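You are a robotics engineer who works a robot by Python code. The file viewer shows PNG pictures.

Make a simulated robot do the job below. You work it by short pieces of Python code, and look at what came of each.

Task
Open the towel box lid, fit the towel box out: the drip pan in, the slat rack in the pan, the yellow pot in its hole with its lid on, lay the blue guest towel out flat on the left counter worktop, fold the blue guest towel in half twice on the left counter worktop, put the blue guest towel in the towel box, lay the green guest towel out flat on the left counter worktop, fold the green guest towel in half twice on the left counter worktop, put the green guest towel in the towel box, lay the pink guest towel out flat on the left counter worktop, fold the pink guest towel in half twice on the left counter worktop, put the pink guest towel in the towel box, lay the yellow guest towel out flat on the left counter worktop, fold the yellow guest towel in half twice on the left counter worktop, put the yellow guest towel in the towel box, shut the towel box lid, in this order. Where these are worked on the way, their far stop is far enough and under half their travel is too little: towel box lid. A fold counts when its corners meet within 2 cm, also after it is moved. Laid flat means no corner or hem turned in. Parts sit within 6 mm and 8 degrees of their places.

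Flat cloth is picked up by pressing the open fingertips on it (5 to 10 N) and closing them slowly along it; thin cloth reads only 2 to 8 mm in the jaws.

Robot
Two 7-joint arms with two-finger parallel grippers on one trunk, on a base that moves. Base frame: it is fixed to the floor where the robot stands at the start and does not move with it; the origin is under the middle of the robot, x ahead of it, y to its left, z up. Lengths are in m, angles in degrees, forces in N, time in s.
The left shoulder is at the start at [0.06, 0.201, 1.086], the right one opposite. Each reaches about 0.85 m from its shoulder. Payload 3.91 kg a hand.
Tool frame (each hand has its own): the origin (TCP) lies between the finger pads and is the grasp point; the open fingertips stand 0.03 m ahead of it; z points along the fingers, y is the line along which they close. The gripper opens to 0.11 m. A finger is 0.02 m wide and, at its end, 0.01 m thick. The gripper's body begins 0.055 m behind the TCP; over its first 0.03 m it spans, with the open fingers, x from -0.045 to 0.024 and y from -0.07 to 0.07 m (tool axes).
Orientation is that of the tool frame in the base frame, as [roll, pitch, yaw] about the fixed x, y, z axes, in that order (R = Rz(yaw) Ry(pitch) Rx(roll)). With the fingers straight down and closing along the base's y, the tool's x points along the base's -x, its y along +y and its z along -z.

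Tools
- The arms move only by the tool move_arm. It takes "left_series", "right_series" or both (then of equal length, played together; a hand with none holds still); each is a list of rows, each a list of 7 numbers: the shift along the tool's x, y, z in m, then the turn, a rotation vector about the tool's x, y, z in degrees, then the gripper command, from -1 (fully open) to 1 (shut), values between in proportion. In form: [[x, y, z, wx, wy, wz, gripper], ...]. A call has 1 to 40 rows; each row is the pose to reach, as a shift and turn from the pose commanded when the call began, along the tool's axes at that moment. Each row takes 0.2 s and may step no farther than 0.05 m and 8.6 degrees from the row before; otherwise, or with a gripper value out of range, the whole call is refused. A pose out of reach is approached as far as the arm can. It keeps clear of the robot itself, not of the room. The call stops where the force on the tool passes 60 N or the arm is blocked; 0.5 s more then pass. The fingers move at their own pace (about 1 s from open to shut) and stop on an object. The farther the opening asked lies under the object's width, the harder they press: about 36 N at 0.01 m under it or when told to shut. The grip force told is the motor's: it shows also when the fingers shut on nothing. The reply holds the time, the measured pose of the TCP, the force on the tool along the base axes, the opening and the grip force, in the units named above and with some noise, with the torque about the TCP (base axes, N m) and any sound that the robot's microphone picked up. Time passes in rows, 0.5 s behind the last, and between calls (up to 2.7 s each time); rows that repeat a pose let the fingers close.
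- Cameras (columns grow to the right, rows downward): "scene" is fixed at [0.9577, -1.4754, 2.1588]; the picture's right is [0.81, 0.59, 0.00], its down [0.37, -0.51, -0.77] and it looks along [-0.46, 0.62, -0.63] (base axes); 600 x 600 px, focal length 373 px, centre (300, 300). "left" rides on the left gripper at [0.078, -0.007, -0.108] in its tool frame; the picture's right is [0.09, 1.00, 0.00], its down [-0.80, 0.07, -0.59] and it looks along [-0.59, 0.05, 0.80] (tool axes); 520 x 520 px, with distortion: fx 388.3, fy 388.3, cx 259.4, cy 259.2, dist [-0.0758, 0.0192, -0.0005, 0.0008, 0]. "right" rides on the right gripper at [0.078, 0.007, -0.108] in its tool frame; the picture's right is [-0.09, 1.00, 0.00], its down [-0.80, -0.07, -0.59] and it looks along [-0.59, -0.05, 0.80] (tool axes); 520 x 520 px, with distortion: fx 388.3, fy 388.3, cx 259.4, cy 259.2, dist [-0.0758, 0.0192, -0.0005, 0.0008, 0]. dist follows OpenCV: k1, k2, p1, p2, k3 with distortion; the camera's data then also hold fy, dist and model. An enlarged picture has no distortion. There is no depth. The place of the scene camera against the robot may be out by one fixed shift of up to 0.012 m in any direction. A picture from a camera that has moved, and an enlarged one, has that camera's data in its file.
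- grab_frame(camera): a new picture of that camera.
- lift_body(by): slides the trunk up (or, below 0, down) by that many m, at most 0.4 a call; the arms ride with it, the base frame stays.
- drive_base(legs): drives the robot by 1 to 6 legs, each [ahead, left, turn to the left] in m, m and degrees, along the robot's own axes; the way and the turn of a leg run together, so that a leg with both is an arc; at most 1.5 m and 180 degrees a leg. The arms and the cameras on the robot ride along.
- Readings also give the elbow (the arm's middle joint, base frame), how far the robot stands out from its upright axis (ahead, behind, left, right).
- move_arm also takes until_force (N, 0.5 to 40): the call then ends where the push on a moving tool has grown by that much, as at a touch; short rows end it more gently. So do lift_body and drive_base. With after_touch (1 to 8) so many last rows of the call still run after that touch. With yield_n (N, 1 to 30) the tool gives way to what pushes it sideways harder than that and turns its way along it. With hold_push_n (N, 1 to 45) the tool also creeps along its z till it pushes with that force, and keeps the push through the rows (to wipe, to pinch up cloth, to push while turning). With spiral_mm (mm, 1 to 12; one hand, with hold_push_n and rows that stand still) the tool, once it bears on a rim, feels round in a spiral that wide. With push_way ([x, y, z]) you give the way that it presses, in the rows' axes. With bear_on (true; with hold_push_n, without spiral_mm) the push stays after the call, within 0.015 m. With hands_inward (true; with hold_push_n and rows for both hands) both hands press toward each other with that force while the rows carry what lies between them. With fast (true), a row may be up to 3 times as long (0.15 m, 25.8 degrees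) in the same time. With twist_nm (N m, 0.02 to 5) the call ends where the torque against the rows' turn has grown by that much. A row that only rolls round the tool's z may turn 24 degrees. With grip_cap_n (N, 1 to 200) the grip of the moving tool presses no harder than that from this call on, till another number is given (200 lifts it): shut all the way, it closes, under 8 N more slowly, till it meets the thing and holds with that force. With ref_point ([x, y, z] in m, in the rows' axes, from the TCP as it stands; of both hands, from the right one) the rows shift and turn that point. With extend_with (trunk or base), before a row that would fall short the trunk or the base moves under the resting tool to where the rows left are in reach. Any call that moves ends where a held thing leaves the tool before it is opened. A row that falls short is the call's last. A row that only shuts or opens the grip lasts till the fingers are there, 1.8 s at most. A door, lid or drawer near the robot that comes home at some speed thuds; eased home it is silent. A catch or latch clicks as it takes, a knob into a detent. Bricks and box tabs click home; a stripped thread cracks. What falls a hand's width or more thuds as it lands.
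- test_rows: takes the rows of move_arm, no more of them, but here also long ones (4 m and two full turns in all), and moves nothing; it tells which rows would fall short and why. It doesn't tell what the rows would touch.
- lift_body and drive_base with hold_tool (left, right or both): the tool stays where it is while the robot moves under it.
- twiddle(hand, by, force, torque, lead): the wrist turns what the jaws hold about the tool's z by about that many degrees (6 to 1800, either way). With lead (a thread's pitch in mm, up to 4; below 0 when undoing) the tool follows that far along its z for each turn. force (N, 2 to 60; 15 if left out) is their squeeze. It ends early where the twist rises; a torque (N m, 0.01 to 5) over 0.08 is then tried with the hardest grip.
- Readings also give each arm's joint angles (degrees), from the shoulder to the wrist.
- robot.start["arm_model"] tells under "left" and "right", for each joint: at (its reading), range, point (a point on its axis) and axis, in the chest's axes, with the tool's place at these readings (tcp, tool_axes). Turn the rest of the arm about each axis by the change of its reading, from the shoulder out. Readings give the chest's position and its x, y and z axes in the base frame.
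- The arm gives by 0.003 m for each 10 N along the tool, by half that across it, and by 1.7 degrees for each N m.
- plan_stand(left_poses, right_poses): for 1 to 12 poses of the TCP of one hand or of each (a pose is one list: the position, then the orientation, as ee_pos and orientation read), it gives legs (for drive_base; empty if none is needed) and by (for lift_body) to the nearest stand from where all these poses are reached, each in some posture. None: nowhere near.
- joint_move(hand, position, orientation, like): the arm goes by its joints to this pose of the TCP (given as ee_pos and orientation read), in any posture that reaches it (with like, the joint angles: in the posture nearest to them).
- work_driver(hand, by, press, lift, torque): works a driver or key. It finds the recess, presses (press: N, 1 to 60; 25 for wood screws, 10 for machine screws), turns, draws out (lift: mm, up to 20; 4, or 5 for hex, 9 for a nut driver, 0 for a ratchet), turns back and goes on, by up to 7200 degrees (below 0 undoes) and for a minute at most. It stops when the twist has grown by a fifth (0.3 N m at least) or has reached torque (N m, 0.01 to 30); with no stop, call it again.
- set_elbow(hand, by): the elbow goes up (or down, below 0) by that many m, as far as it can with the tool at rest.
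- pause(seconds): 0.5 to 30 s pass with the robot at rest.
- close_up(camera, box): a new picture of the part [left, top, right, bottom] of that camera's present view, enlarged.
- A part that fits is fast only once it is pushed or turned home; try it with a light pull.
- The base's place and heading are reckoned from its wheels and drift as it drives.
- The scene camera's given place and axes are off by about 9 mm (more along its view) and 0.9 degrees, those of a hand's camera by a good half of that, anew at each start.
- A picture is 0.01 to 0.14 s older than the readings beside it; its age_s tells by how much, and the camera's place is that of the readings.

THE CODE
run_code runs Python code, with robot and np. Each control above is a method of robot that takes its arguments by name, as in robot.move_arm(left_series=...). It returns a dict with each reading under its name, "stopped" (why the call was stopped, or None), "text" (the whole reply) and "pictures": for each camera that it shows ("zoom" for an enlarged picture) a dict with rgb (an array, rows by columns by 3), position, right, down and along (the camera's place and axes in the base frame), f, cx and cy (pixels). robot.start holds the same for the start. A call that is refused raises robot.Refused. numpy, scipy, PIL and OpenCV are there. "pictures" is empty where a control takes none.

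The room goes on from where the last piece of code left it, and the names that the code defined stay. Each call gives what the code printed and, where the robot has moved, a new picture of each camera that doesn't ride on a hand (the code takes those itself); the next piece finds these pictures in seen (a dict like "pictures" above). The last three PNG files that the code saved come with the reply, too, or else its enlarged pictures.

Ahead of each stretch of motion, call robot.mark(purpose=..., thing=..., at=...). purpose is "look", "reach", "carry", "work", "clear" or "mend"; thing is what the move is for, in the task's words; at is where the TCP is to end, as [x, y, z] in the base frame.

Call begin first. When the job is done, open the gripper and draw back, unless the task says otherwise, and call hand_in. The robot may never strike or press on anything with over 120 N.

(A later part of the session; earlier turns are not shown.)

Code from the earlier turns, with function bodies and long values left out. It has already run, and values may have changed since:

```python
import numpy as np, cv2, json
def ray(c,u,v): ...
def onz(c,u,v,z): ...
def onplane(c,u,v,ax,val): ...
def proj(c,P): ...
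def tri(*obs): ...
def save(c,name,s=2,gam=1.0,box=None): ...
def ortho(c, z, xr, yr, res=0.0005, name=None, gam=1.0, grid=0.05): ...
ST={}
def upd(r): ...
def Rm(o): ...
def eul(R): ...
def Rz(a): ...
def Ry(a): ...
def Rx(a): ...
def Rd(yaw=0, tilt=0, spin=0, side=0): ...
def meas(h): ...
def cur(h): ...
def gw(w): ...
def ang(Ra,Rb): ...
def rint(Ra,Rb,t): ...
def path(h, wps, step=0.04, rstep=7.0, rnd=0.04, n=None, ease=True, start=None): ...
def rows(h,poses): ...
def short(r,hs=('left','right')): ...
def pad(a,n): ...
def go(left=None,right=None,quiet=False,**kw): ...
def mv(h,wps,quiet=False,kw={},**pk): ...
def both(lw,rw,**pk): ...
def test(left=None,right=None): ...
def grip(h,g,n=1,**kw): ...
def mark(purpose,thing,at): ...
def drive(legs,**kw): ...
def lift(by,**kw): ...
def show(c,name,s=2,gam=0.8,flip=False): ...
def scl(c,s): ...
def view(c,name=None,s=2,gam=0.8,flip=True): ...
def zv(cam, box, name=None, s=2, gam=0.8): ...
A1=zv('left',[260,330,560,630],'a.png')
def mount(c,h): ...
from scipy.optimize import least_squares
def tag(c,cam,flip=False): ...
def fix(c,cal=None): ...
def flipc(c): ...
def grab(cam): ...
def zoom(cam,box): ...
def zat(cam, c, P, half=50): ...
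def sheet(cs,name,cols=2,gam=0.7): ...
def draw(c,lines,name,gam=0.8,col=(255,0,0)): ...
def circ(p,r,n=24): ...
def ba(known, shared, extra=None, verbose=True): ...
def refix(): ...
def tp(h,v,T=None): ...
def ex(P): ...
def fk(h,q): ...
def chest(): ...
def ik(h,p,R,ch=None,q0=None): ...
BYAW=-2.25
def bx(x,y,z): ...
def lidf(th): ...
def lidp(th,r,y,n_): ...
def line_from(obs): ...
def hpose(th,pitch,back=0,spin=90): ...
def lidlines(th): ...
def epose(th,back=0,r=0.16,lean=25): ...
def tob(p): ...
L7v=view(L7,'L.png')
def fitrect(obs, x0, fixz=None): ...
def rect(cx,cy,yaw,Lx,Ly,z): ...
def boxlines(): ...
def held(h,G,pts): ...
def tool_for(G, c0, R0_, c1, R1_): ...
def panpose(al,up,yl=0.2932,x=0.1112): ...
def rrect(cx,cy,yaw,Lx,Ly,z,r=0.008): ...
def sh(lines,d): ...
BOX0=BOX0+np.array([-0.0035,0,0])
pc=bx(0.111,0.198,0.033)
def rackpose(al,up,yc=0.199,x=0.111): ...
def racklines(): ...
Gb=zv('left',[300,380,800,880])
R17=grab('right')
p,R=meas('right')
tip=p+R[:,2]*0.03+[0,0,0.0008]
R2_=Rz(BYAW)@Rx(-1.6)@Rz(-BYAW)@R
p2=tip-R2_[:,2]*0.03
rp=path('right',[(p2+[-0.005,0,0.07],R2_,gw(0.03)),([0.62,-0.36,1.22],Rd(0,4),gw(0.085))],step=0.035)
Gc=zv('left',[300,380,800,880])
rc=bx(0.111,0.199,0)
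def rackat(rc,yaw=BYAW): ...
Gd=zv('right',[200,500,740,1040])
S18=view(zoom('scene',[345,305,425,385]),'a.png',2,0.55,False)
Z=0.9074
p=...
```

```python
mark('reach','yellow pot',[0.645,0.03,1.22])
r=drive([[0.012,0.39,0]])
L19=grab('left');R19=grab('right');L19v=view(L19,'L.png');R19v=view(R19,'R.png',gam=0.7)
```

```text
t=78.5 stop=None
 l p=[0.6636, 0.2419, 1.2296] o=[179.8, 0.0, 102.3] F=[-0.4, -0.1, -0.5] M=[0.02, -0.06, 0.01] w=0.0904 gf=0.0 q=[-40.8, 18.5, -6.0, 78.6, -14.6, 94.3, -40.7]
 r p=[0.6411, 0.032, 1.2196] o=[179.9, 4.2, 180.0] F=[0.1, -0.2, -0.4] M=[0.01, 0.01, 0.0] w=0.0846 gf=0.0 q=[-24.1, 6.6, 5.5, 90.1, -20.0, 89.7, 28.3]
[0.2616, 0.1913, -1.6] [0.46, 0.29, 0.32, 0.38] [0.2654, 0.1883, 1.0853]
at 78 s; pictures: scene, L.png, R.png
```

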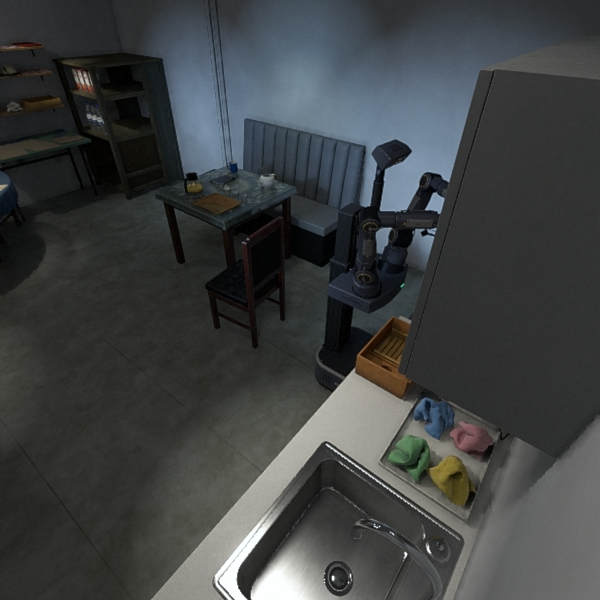

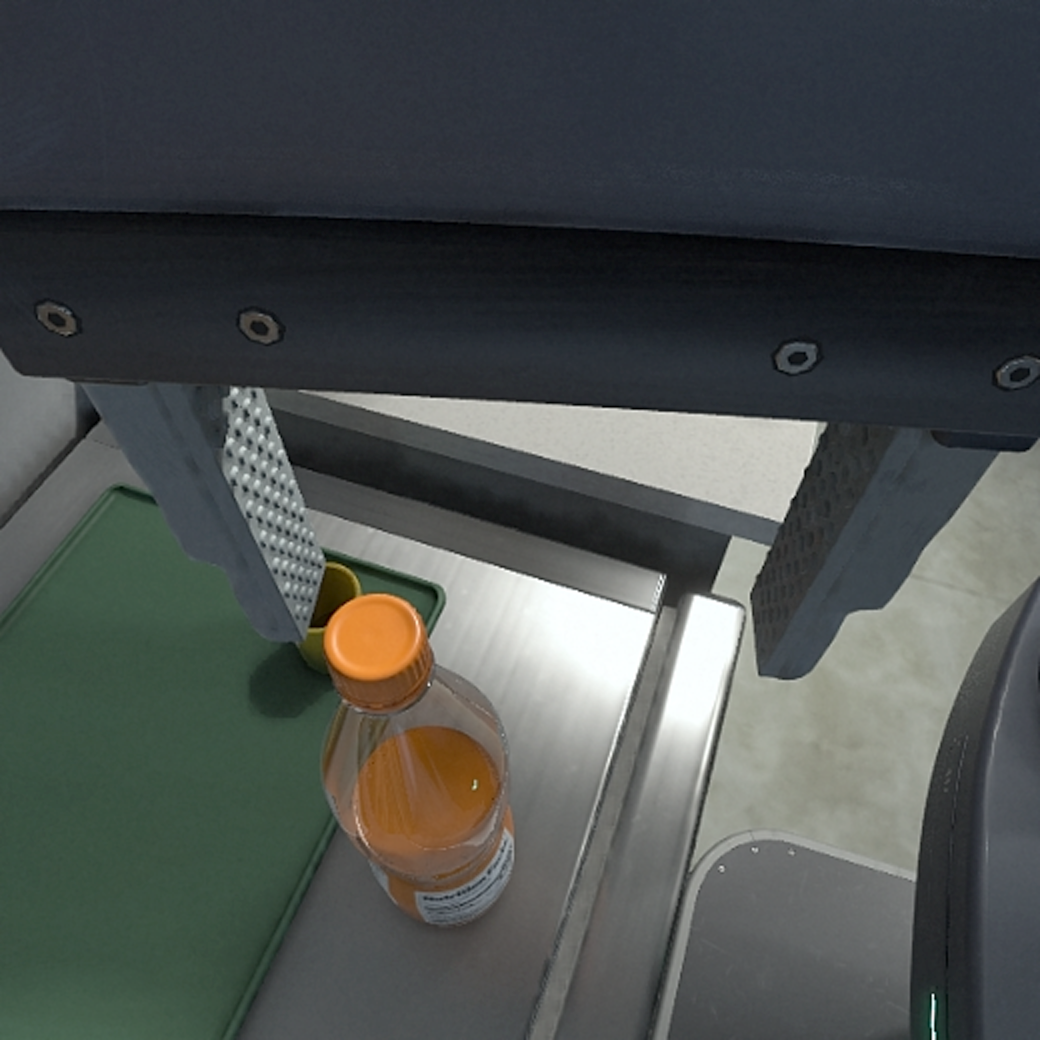

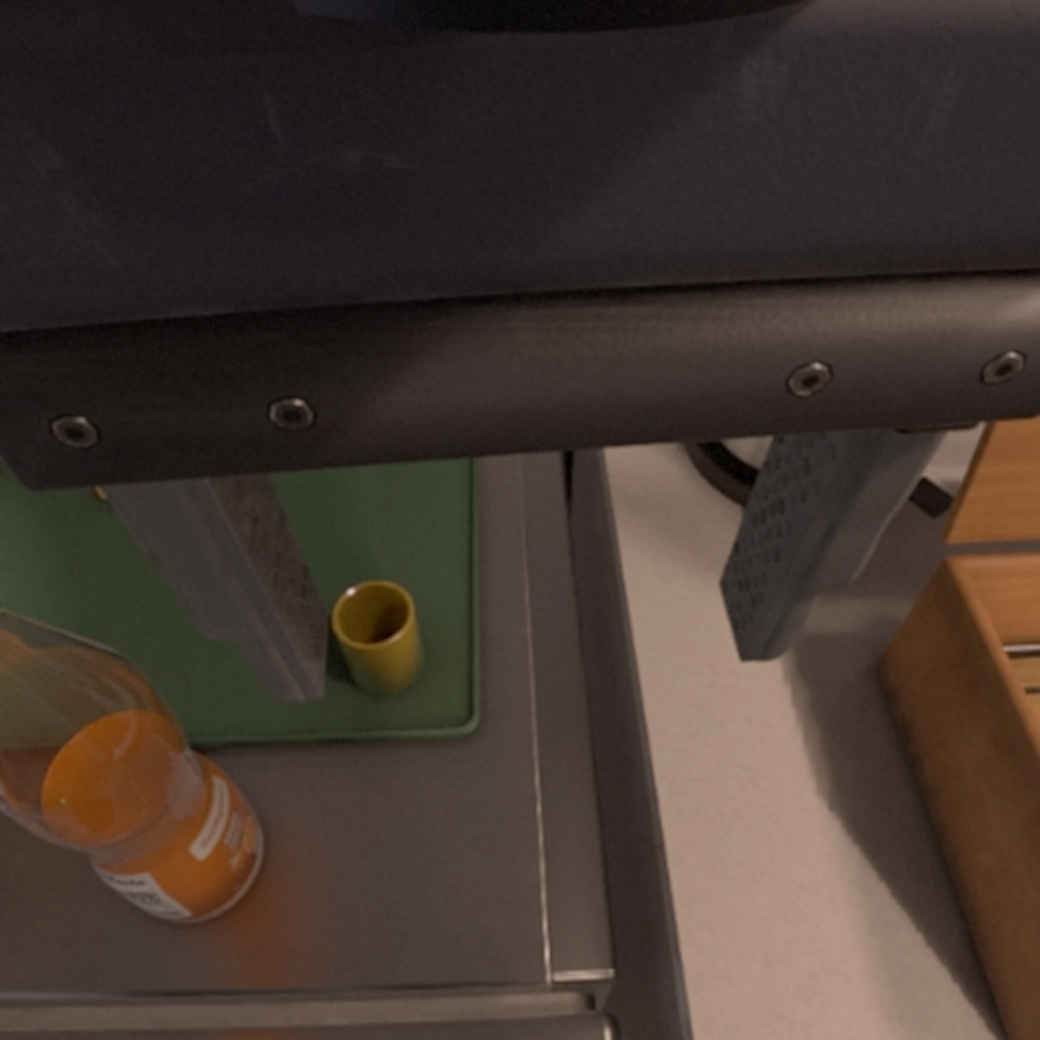

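```python
print('seamR',onz(R19v,549,975,0.844),onz(L19v,656,611,0.844),'pot',onz(R19v,374,613,0.914),'cap',onz(L19v,375,635,1.1265))
pot=onz(R19v,374,613,0.914)
lid0=np.array([1.035,0.343,0.878])
RL=Rd(-2,26); RPot=Rd(0,0)
pl=lid0+[0,0,-0.010]-RL[:,2]*(0.03+0.05)
pp=np.array([pot[0],pot[1],0.914+0.03+0.025])
m=both([([0.72,0.37,1.22],Rd(-2,8,-35),gw(0.06)),([0.90,0.36,1.05],RL,gw(0.05)),(pl,RL,gw(0.05))],[([0.78,0.08,1.10],RPot,gw(0.075)),(pp,RPot,gw(0.075))],rnd=0.08,step=0.035)
test(**m)
q=None
for p,R,g in m['left'][::4]+[m['left'][-1],(pl+RL[:,2]*0.05,RL,0)]:
    q,e_,pts=ik('left',p,R,None,q); print(p,q.round(0),round(e_,1),'elbow',pts[3],'wrist',pts[5])
mark('reach','yellow pot',pp-[0,0,0.04])
go(**m); print(ST['left_elbow'])
L20=grab('left');R20=grab('right');L20v=view(L20,'L.png');R20v=view(R20)
draw(R20v,[circ(pot,0.026)],'R.png',0.7)
```

```text
seamR [0.6381 0.0221 0.844 ] [0.6311 0.0189 0.844 ] pot [0.8428 0.1131 0.914 ] cap [0.719  0.2227 1.1265]
every row is in reach
[0.6692 0.2546 1.2287] [-40.  18.  -7.  79. -15.  93. -39.] 0.0 elbow [0.4101 0.4328 1.4108] wrist [0.6658 0.2555 1.4336]
[0.7084 0.3346 1.219 ] [-34.  14. -15.  81. -17.  86. -25.] 0.0 elbow [0.3977 0.4547 1.4099] wrist [0.6865 0.3372 1.4228]
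[0.7829 0.3665 1.1606] [-28.  20. -20.  83. -15.  68. -12.] 0.0 elbow [0.4316 0.4423 1.4032] wrist [0.7326 0.3728 1.3593]
[0.8811 0.3604 1.0669] [-23.  36. -24.  80. -10.  44.   4.] 0.0 elbow [0.5103 0.4039 1.3707] wrist [0.797  0.3651 1.2538]
[0.9748 0.3482 0.9676] [-14.  57. -20.  61.  -6.  39.   5.] 0.0 elbow [0.6032 0.3782 1.2833] wrist [0.8849 0.3513 1.1518]
[1.     0.3442 0.9399] [-12.  63. -20.  52.  -5.  41.   5.] 0.0 elbow [0.625  0.3735 1.2485] wrist [0.9101 0.3474 1.1242]
[1.0219 0.3435 0.895 ] [ -8.  72. -19.  43.  -4.  41.   4.] 0.0 elbow [0.6461 0.3708 1.2019] wrist [0.932  0.3466 1.0792]
t=83.3 stop=None
 l p=[1.0006, 0.3443, 0.9398] o=[-179.7, 26.0, 178.3] F=[0.0, -0.3, -0.5] M=[0.04, -0.03, 0.02] w=0.0504 gf=0.0 q=[-11.4, 62.5, -18.3, 53.6, -6.8, 40.0, 5.8]
 r p=[0.8433, 0.1144, 0.9689] o=[180.0, -0.2, -179.9] F=[-0.1, -0.1, 0.0] M=[0.02, -0.02, 0.0] w=0.0756 gf=0.0 q=[-17.1, 54.8, 1.2, 66.0, -21.8, 67.3, 25.9]
  >> left joints allow a turn about the tool's z of: [200.0, -190.0] | right joints allow a turn about the tool's z of: [180.0, -210.0]
[0.624, 0.378, 1.253]
at 83 s; pictures: scene, L.png, R.png
```

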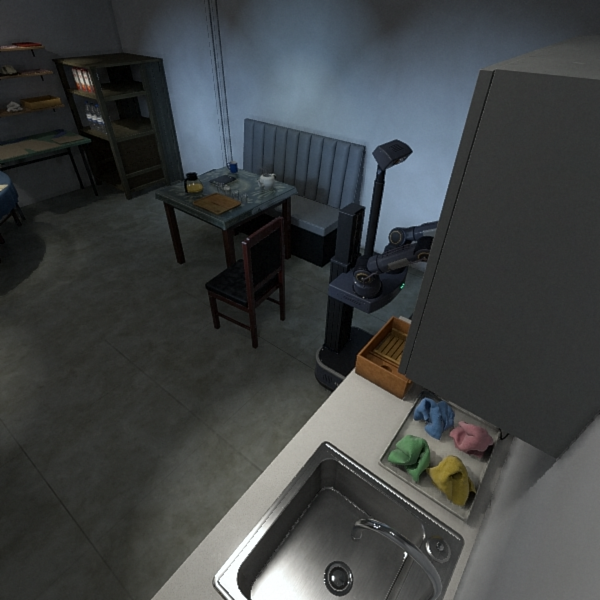

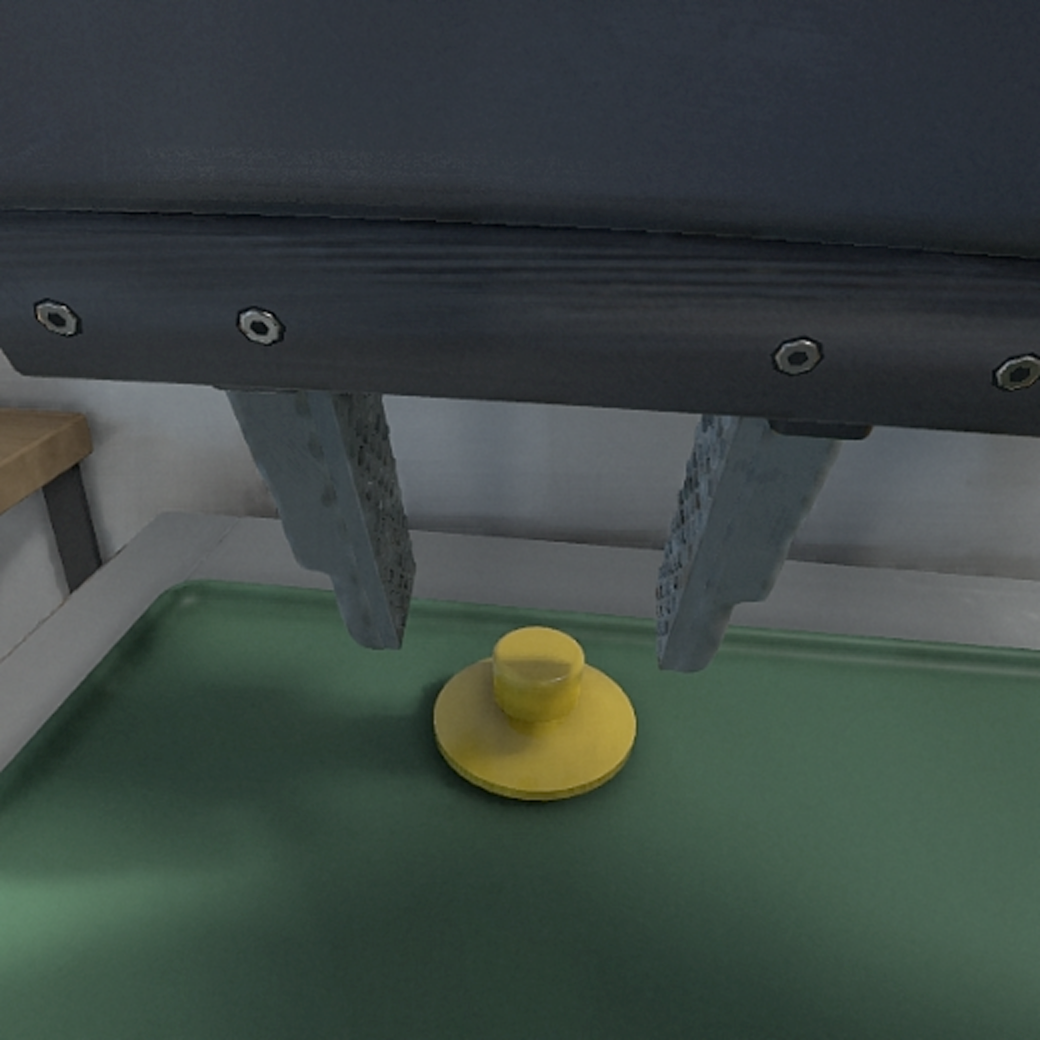

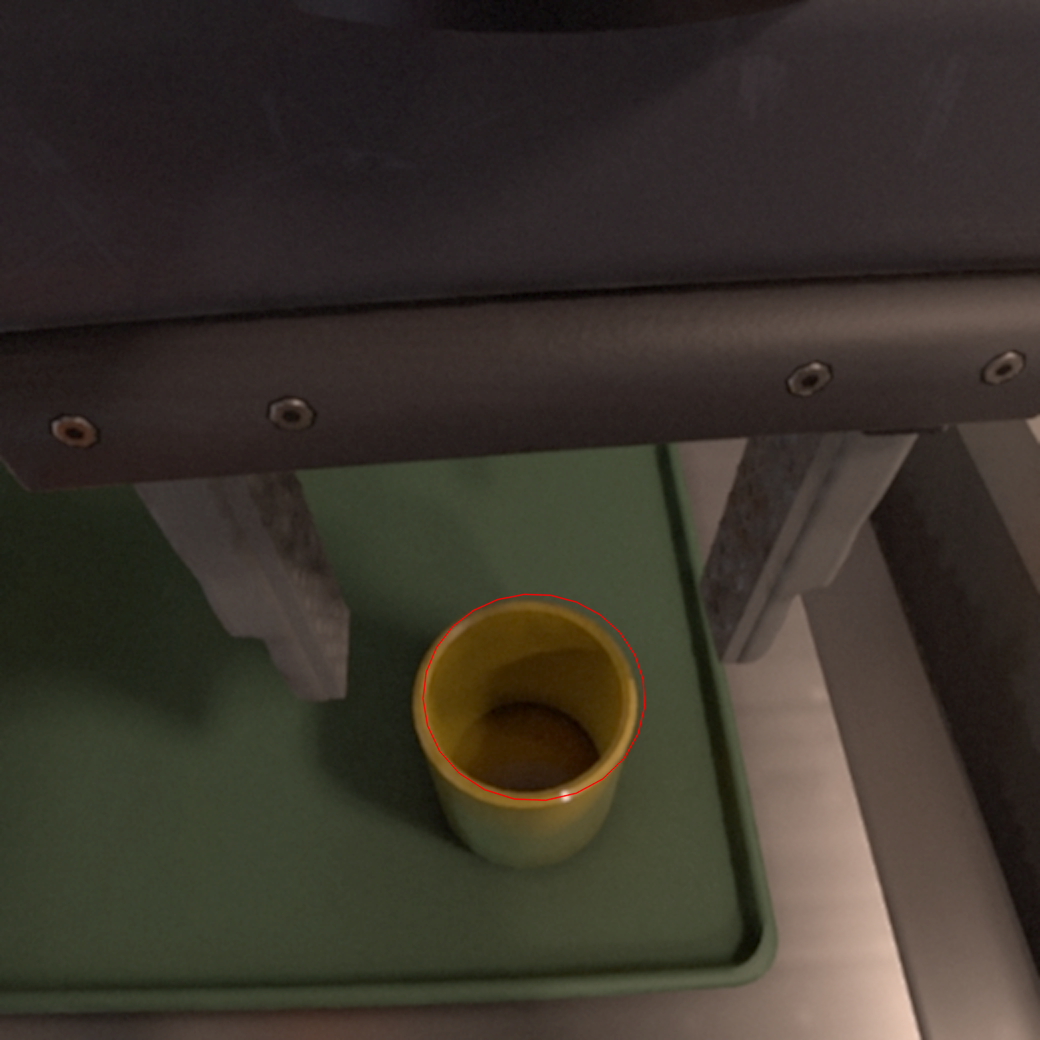

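```python
Ha=zv('left',[420,600,650,830],'a.png'); Hb=zv('right',[390,580,690,880],'b.png',gam=0.6)
def fitcirc(obs,x0,free=(0,1,2,3)):
    x0=np.array(x0,float)
    def res(y):
        x=x0.copy(); x[list(free)]=y
        return np.array([(np.linalg.norm(onz(c,u,v,x[2])[:2]-x[:2])-x[3])*1000 for c,u,v in obs])
    s=least_squares(res,x0[list(free)],x_scale=1e-3); x=x0.copy(); x[list(free)]=s.x; print(x,s.fun.round(1)); return x
print(tri((L20v,539,655),(A1,670,372)), 'tray BL',tri((L20v,178,585),(A1,345,311)),tri((L20v,178,585),(L7v,508,467)))
```

```text
(array([1.0353, 0.3413, 0.8843]), [0.0015, 0.0015]) tray BL (array([1.106 , 0.4697, 0.8494]), [0.0018, 0.0018]) (array([1.0957, 0.465 , 0.8561]), [0.0023, 0.0023])
at 83 s; pictures: a.png, b.png
```

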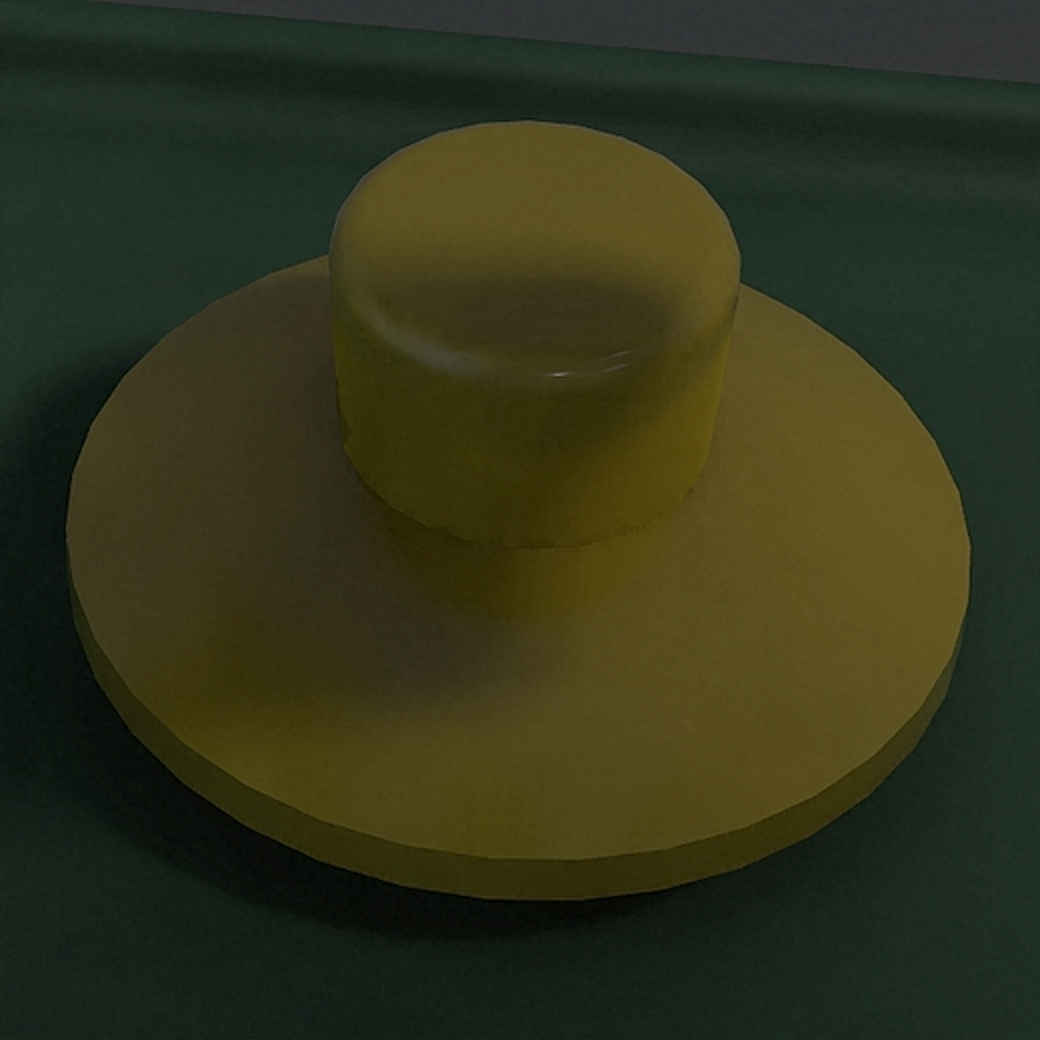

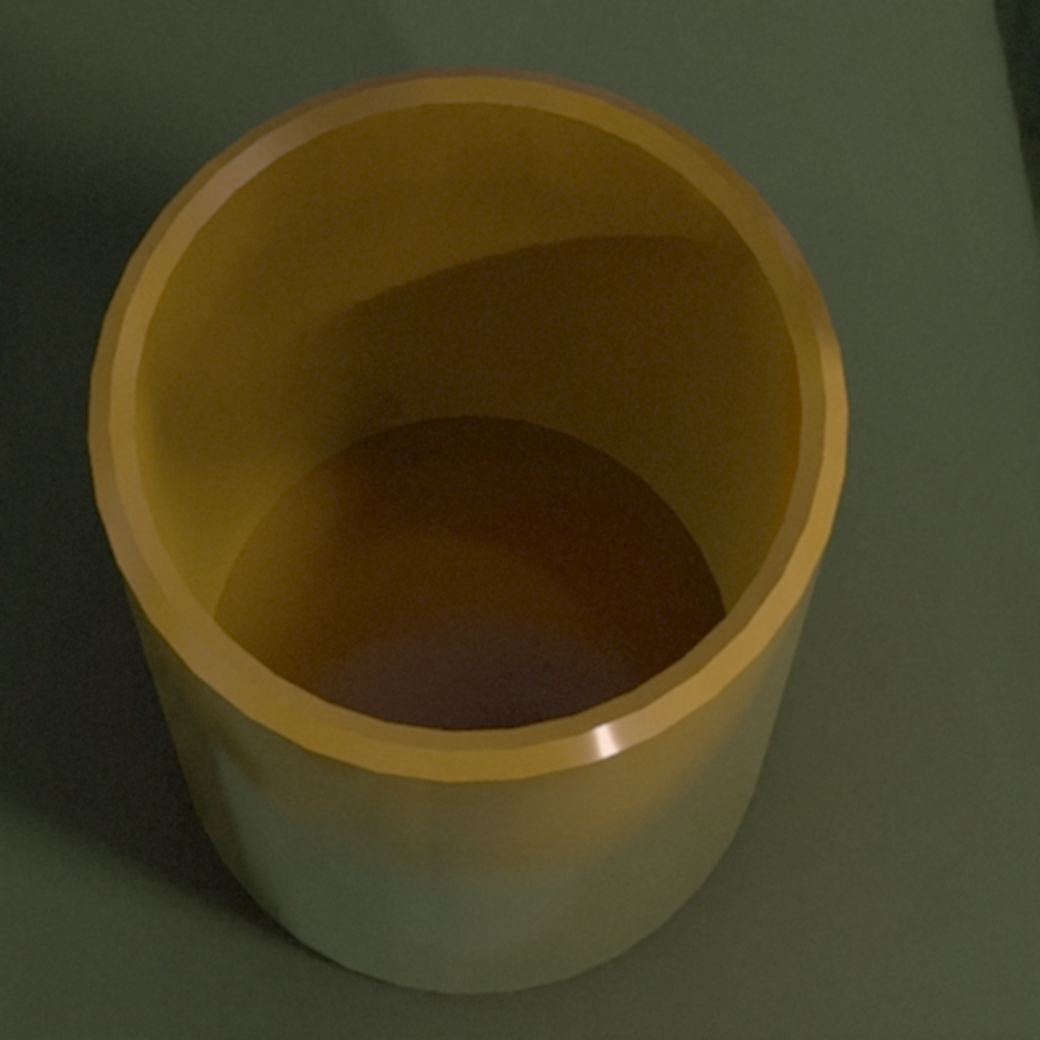

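```python
od=[(Ha,66,530),(Ha,971,555),(Ha,530,860),(Ha,200,752),(Ha,850,765),(Ha,300,262),(Ha,770,300),(Ha,120,385)]
ok=[(Ha,329,255),(Ha,741,270),(Ha,530,121),(Ha,550,385),(Ha,380,170),(Ha,690,180)]
for z_ in(0.858,0.862,0.866): 
    d_=fitcirc(od,[1.035,0.341,z_,0.027],(0,1,3)); print('  knob top',onplane(Ha,535,245,0,d_[0]),' edge bottom',onplane(Ha,540,900,0,d_[0]-d_[3]))
oa=[(A1,589,420),(A1,755,428),(A1,670,471),(A1,610,390),(A1,735,393)]
for z_ in(0.858,0.862,0.866): fitcirc(oa,[1.035,0.341,z_,0.027],(0,1,3))
op=[(Hb,88,430),(Hb,849,420),(Hb,465,69),(Hb,460,782),(Hb,190,190),(Hb,740,175),(Hb,190,665),(Hb,745,665)]
for z_ in(0.912,0.914,0.918): 
    p_=fitcirc(op,[0.841,0.115,z_,0.026],(0,1,3)); print('  foot',onplane(Hb,465,994,0,p_[0]-p_[3]))
```

```text
[1.0458 0.3412 0.858  0.0277] [ 0.1  0.3  0.1 -0.  -0.3  0.1 -0.1 -0.1]
  knob top [1.0458 0.3413 0.8784]  edge bottom [1.0182 0.339  0.8549]
[1.0413 0.3413 0.862  0.0269] [ 0.1  0.3  0.1 -0.  -0.3  0.1 -0.1 -0.1]
  knob top [1.0413 0.3414 0.8819]  edge bottom [1.0144 0.3392 0.859 ]
[1.0369 0.3414 0.866  0.0262] [ 0.1  0.2  0.1 -0.  -0.3  0.1 -0.1 -0.1]
  knob top [1.0369 0.3415 0.8853]  edge bottom [1.0107 0.3393 0.8631]
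[1.041  0.3432 0.858  0.0271] [ 0.   1.  -0.5  0.3 -0.9]
[1.0358 0.3423 0.862  0.0269] [ 0.   1.  -0.5  0.3 -0.9]
[1.0306 0.3413 0.866  0.0267] [ 0.   1.  -0.5  0.3 -0.9]
[0.8424 0.1152 0.912  0.0262] [ 0.3  0.1 -0.   0.  -0.3  0.1  0.  -0.2]
  foot [0.8162 0.1179 0.853 ]
[0.8415 0.1153 0.914  0.0259] [ 0.2  0.1 -0.   0.  -0.3  0.1  0.  -0.2]
  foot [0.8156 0.118  0.8557]
[0.8398 0.1155 0.918  0.0253] [ 0.2  0.1 -0.   0.  -0.3  0.1  0.  -0.2]
  foot [0.8145 0.1181 0.861 ]
at 83 s; pictures: none, as the robot has not moved
```

```python
POT=np.array([0.8420,0.1152,0.913]); LID=np.array([1.0413,0.3413,0.862])
pp=np.array([POT[0],POT[1],0.900+0.03]); pl=np.array([1.0435,0.3413,0.8708])-RL[:,2]*0.03
go(**both([(pl,RL,gw(0.04))],[(pp,RPot,gw(0.068))],step=0.018))
go(left=[(pl,RL,1.0)],right=[(pp,RPot,1.0)],grip_cap_n=20)
GL=meas('left'); GPo=meas('right')
L21=grab('left');R21=grab('right');L21v=view(L21);R21v=view(R21)
draw(L21v,[circ(LID,0.0269),circ(LID+[0,0,0.02],0.0115)],'L.png');draw(R21v,[circ(POT,0.026)],'R.png',0.7)
```

```text
t=85.4 stop=None
 l p=[1.03, 0.3415, 0.898] o=[180.0, 26.1, 178.2] F=[-0.1, 0.0, -0.4] M=[0.02, -0.04, 0.0] w=0.0414 gf=0.0 q=[-8.2, 71.9, -17.5, 41.5, -6.3, 42.1, 5.3]
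 r p=[0.8421, 0.1167, 0.9302] o=[-179.6, -0.1, -179.8] F=[0.2, 0.0, -0.1] M=[0.0, 0.03, 0.0] w=0.0677 gf=0.1 q=[-16.6, 57.8, 0.3, 67.8, -22.5, 62.3, 26.8]
  >> left joints allow a turn about the tool's z of: [190.0, -180.0] | right joints allow a turn about the tool's z of: [180.0, -220.0]
t=87.3 stop=None
 l p=[1.0311, 0.3411, 0.9018] o=[180.0, 26.3, 178.1] F=[-1.8, 0.3, 6.2] M=[-0.1, -0.1, -0.04] w=0.0223 gf=21.3 q=[-8.2, 71.9, -17.4, 40.9, -6.2, 42.5, 5.2]
 r p=[0.8416, 0.1153, 0.9298] o=[-179.9, 0.1, -179.8] F=[0.2, 0.3, -0.1] M=[-0.02, 0.04, 0.0] w=0.0508 gf=17.6 q=[-16.4, 57.7, 0.4, 68.2, -22.5, 61.8, 26.7]
  >> left joints allow a turn about the tool's z of: [190.0, -180.0] | right joints allow a turn about the tool's z of: [180.0, -220.0]
at 87 s; pictures: scene, L.png, R.png
```

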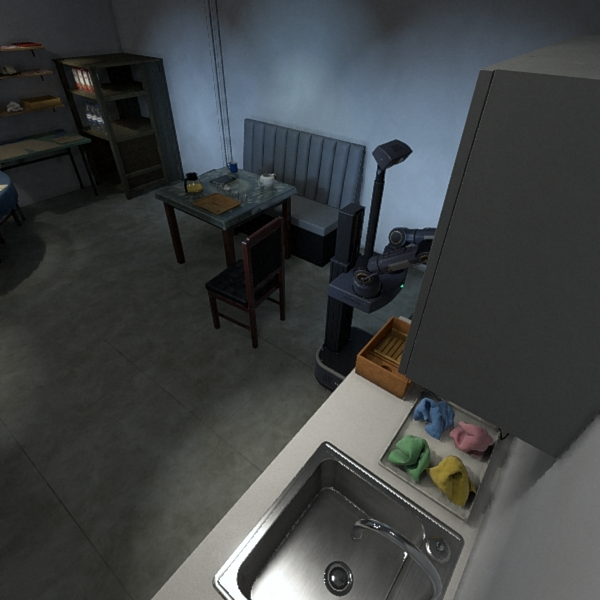

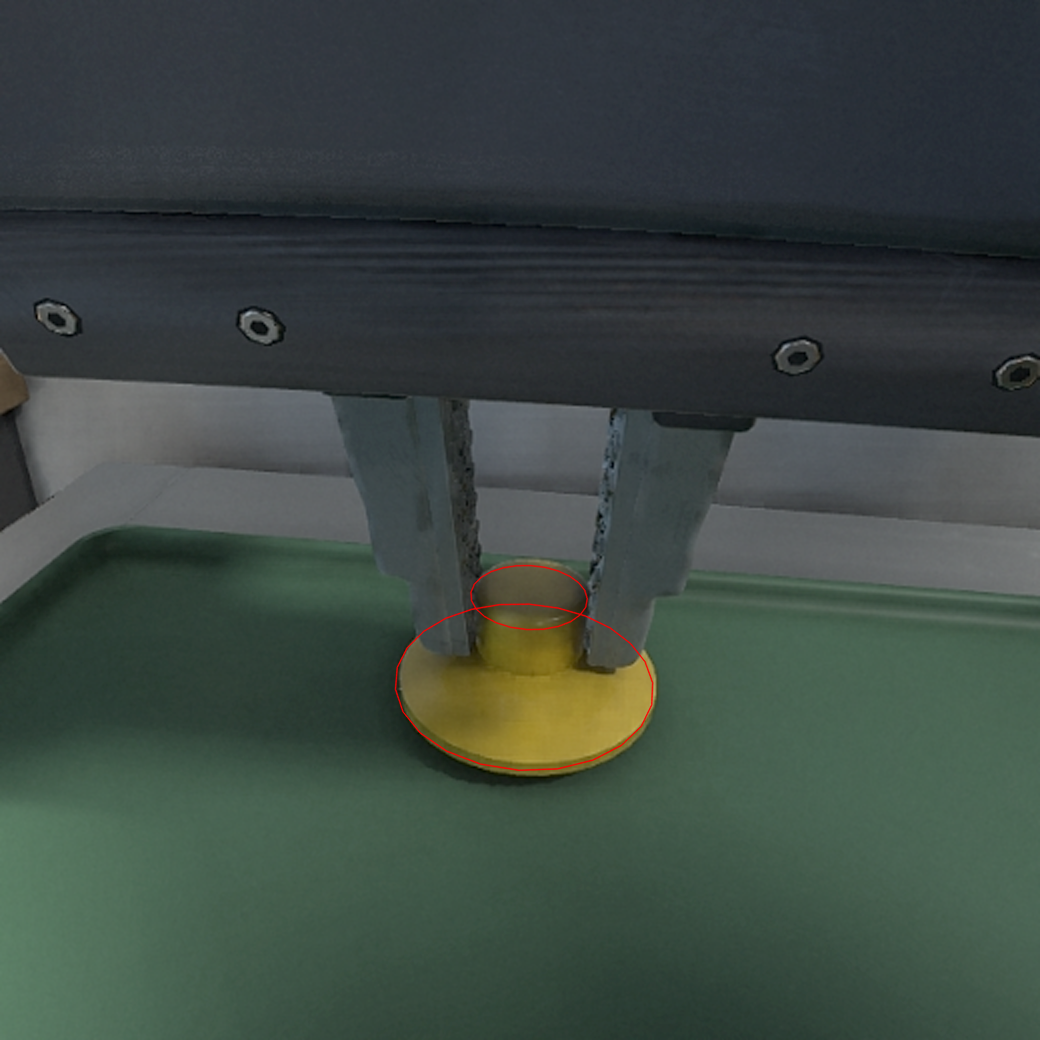

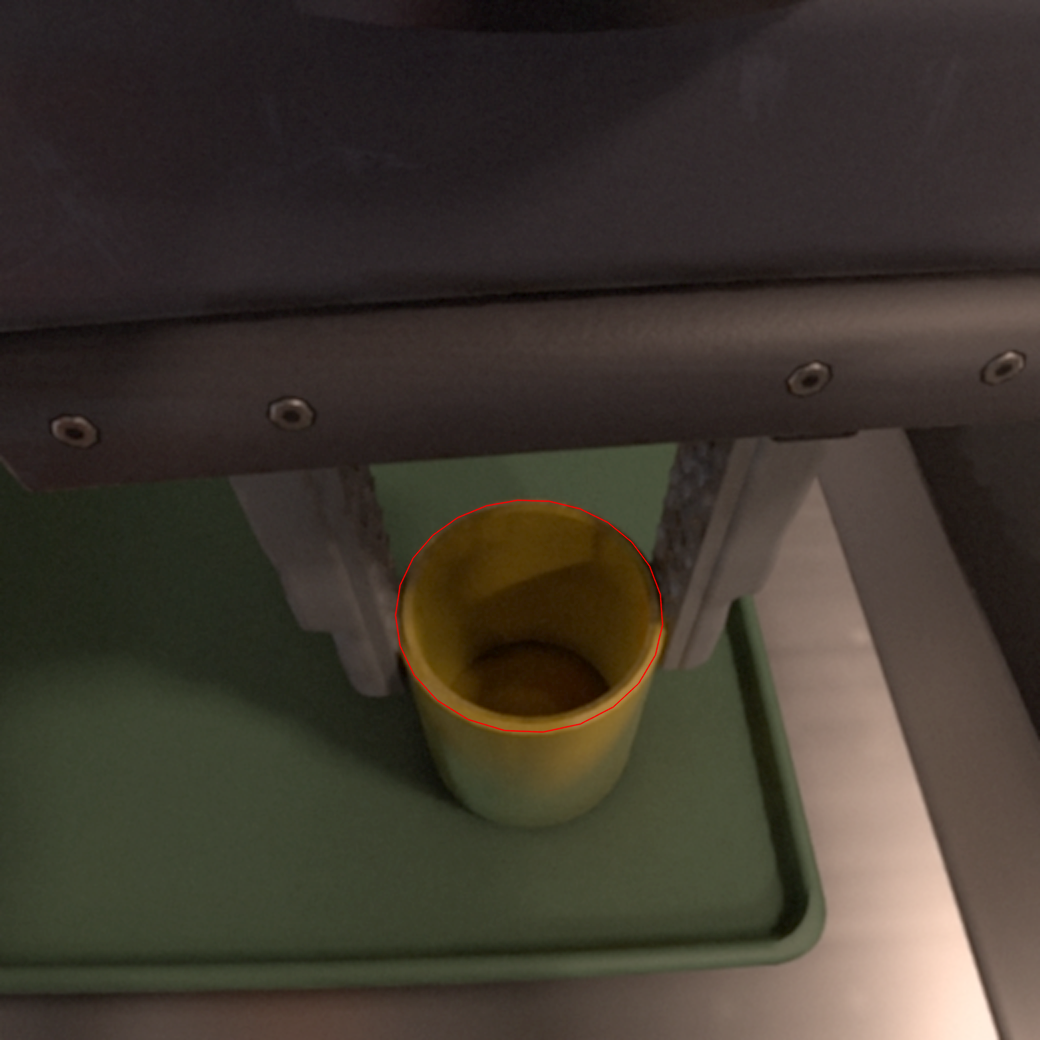

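```python
lw=[(pl+[-0.015,0.005,0.06],RL),([0.85,0.40,1.12],RL),([0.62,0.56,1.19],RL)]
rw=[(pp+[0,-0.005,0.06],RPot),([0.76,0.05,1.10],Rd(0,0,25)),([0.62,0.10,1.17],Rd(0,0,88))]
m=both(lw,rw,step=0.035,rnd=0.06); test(**m)
for p,R,g in m['right'][::3]: print(p, p+R@np.array([0.078,0,-0.108]))
```

```text
every row is in reach
[0.842  0.1137 0.9477] [0.764  0.1137 1.0557]
[0.8161 0.0912 1.0244] [0.7388 0.0807 1.1324]
[0.7651 0.0619 1.0868] [0.6931 0.0319 1.1948]
[0.7262 0.0632 1.116 ] [0.6664 0.0131 1.224 ]
[0.6872 0.076  1.1364] [0.6456 0.01   1.2444]
[0.6477 0.0901 1.1562] [0.6282 0.0146 1.2642]
[0.62 0.1  1.17] [0.6173 0.022  1.278 ]
at 87 s; pictures: scene
```

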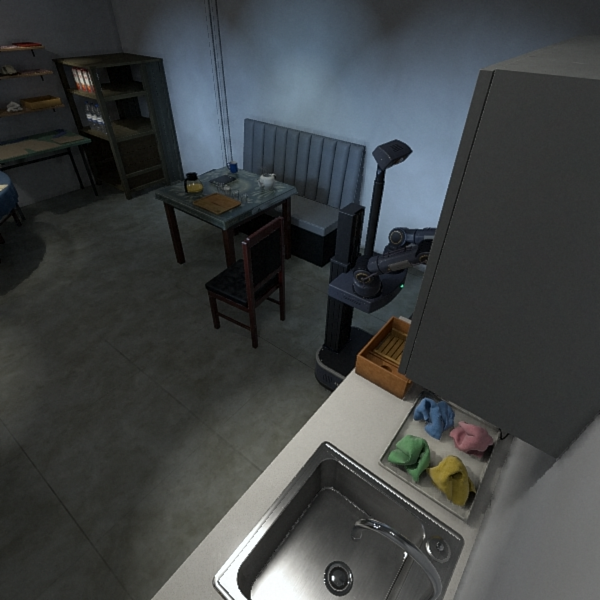

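```python
mark('carry','yellow pot',[0.60,-0.75,1.17])
r=go(**m)
if not r['stopped'] and r['left_width']>0.018 and r['right_width']>0.045:
    r=drive([[-0.012,-0.84,0]])
L22=grab('left');R22=grab('right');L22v=view(L22);R22v=view(R22)
draw(L22v,boxlines()[:4],'L.png');draw(R22v,boxlines()[:4],'R.png',0.7)
S22=view(zoom('scene',[330,250,440,360]),'a.png',2,0.55,False)
```

```text
t=91.5 stop=None
 l p=[0.6202, 0.5608, 1.1899] o=[-179.8, 25.8, 178.2] F=[0.1, 0.2, -0.8] M=[-0.01, -0.01, 0.0] w=0.0220 gf=21.6 q=[-23.3, -22.1, -28.1, 105.9, -27.8, 66.5, -5.3]
 r p=[0.62, 0.1013, 1.1703] o=[-179.9, -0.1, -92.1] F=[0.2, 0.3, -0.8] M=[-0.04, 0.02, 0.0] w=0.0508 gf=17.6 q=[-17.3, 13.0, 22.3, 96.6, -20.5, 85.0, -45.8]
  >> left joints allow a turn about the tool's z of: [200.0, -200.0] | right joints allow a turn about the tool's z of: [220.0, -130.0]
t=96.0 stop=None
 l p=[0.5886, -0.2627, 1.1897] o=[-179.8, 25.8, 178.0] F=[0.0, 0.5, -1.1] M=[-0.04, -0.04, -0.04] w=0.0220 gf=20.8 q=[-23.3, -22.1, -28.0, 105.9, -27.8, 66.5, -5.3]
 r p=[0.5867, -0.7222, 1.1705] o=[-179.9, -0.2, -92.4] F=[0.1, 0.2, -1.0] M=[-0.03, 0.0, 0.0] w=0.0508 gf=17.3 q=[-17.3, 12.9, 22.3, 96.6, -20.4, 85.0, -45.7]
[0.2308, -0.6319, -2.1] [0.41, 0.29, 0.44, 0.37] [0.2326, -0.6319, 1.0855]
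at 96 s; pictures: scene, L.png, R.png, a.png
```

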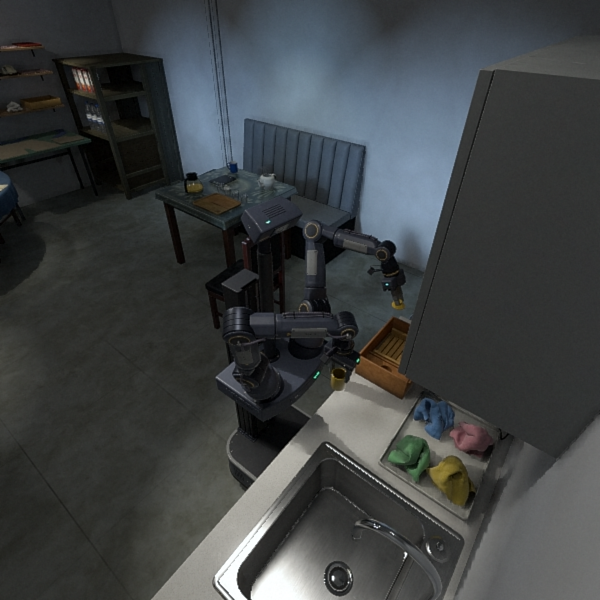

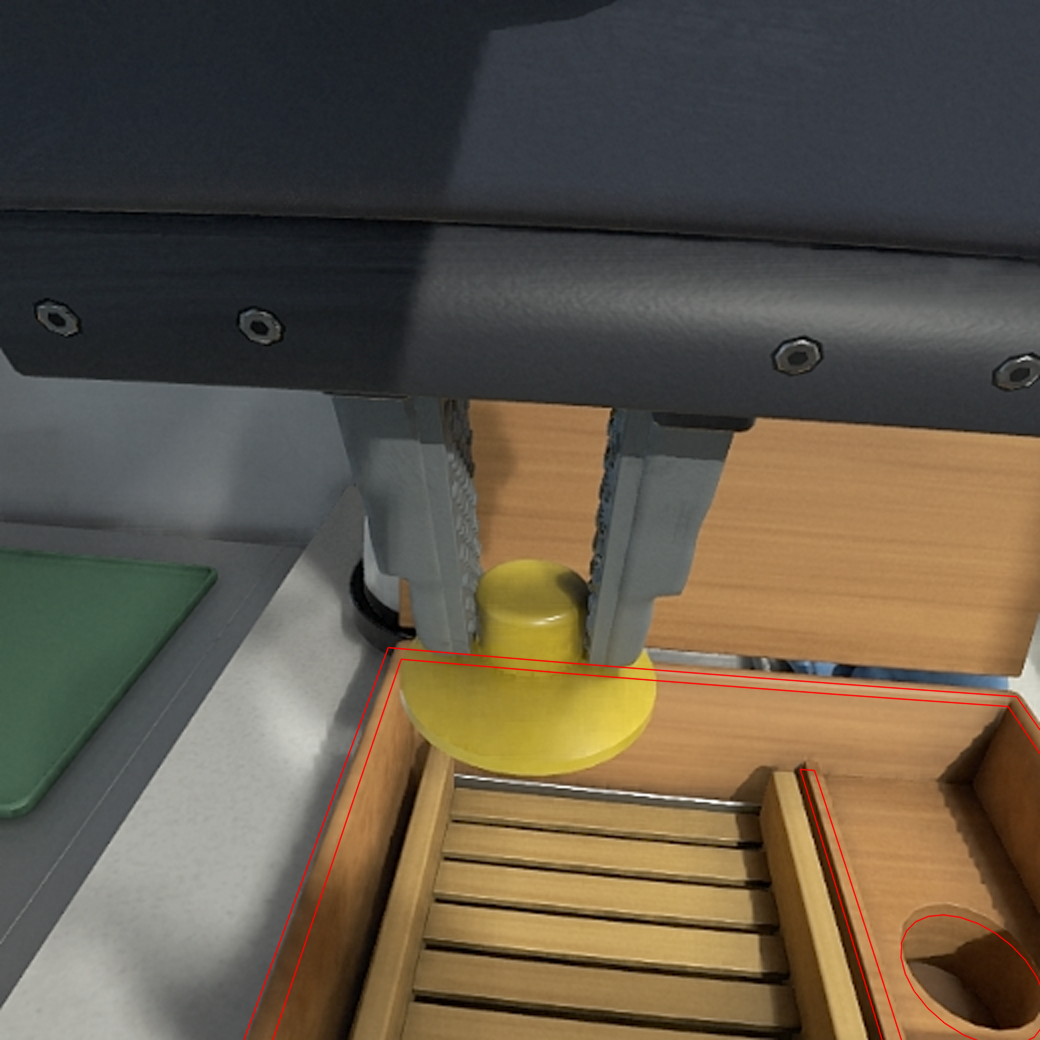

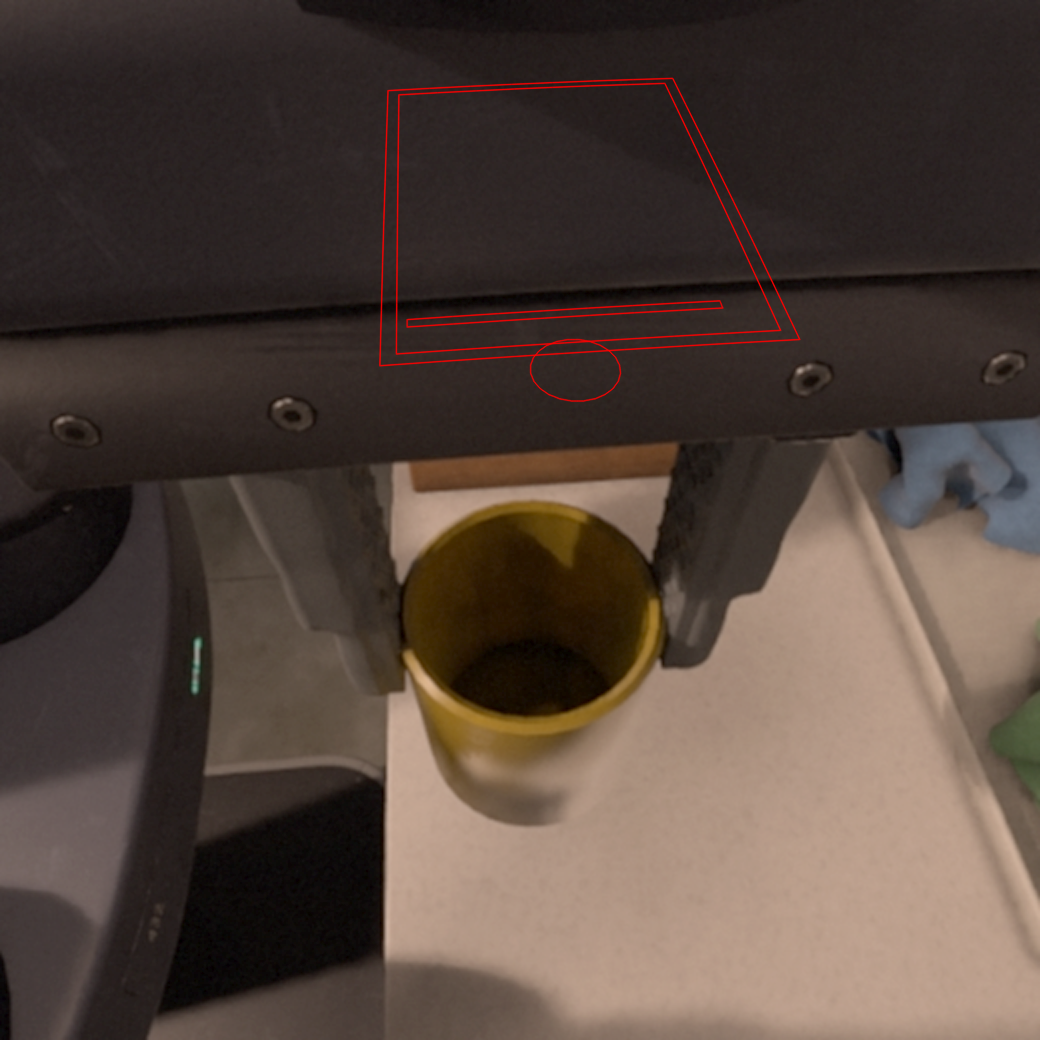

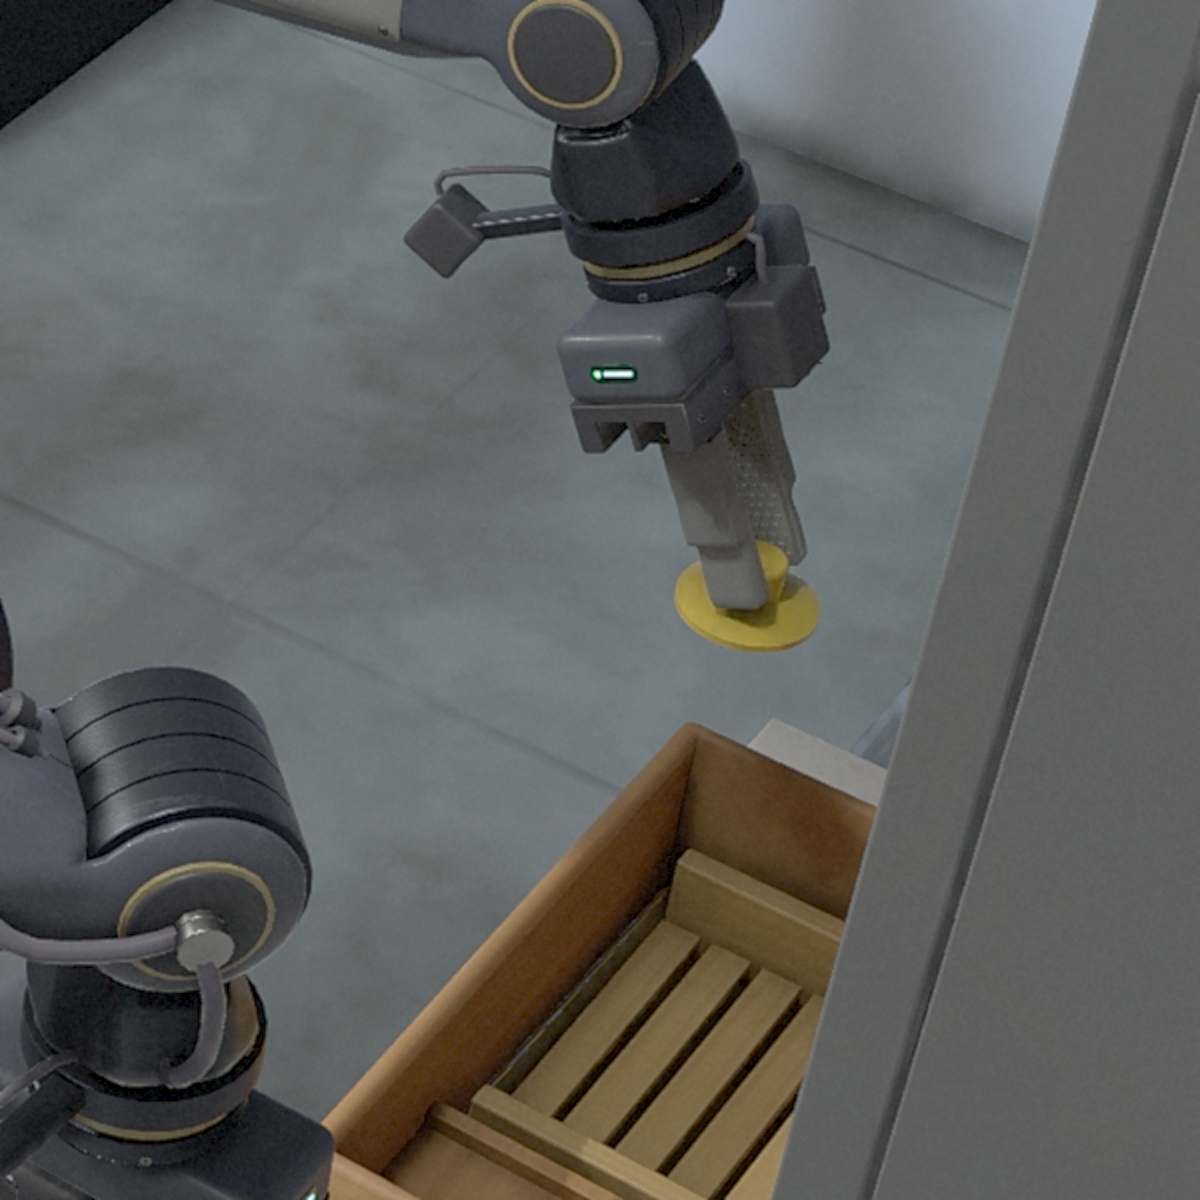

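```python
oh=[(L22v,901,945),(L22v,950,905),(L22v,1005,1029),(L22v,940,1010),(L22v,1030,945)]
H=fitcirc(oh,[*bx(0.111,0.05,0.054),0.0275],(0,1)); print(tob(H[:3]))
BOX0=BOX0+np.array([0.0045,-0.0005,0])
RPo=Rd(0,0,88); hole=bx(0.111,0.05,0.054)
pt=hole+[0,0,0.0778+0.018]
rp=path('right',[([pt[0]-0.01,pt[1]-0.02,1.135],RPo),(pt+[0,0,0.03],RPo),(pt,RPo)],step=0.035,rnd=0.04); test(right=rp)
mark('carry','yellow pot',hole+[0,0,0.036])
go(right=rp)
def potlines(): return [held('right',GPo,circ([POT[0],POT[1],z_],0.026)) for z_ in(0.913,0.852)]
Ia=zv('left',[760,760,1040,1040]); draw(Ia,potlines()+[circ(hole,0.0275)],'L.png',0.7)
Ib=zv('right',[350,480,750,880]); draw(Ib,potlines()+[circ(hole,0.0275)],'R.png',0.6)
S23=view(zoom('scene',[355,335,415,395]),'a.png',2,0.55,False)
```

```text
[ 0.6593 -0.4526  0.9614  0.0275] [ 0.9 -0.5 -1.   2.2  2.7]
[0.1158 0.0476 0.054 ]
every row is in reach
t=98.8 stop=None
 r p=[0.6598, -0.4504, 1.0575] o=[-180.0, 0.3, -92.0] F=[0.5, 0.0, -1.1] M=[-0.01, 0.06, 0.0] w=0.0508 gf=17.3 q=[-40.6, 59.7, 20.5, 59.8, -29.5, 80.9, -26.7]
  >> right joints allow a turn about the tool's z of: [230.0, -160.0]
at 99 s; pictures: scene, L.png, R.png, a.png
```

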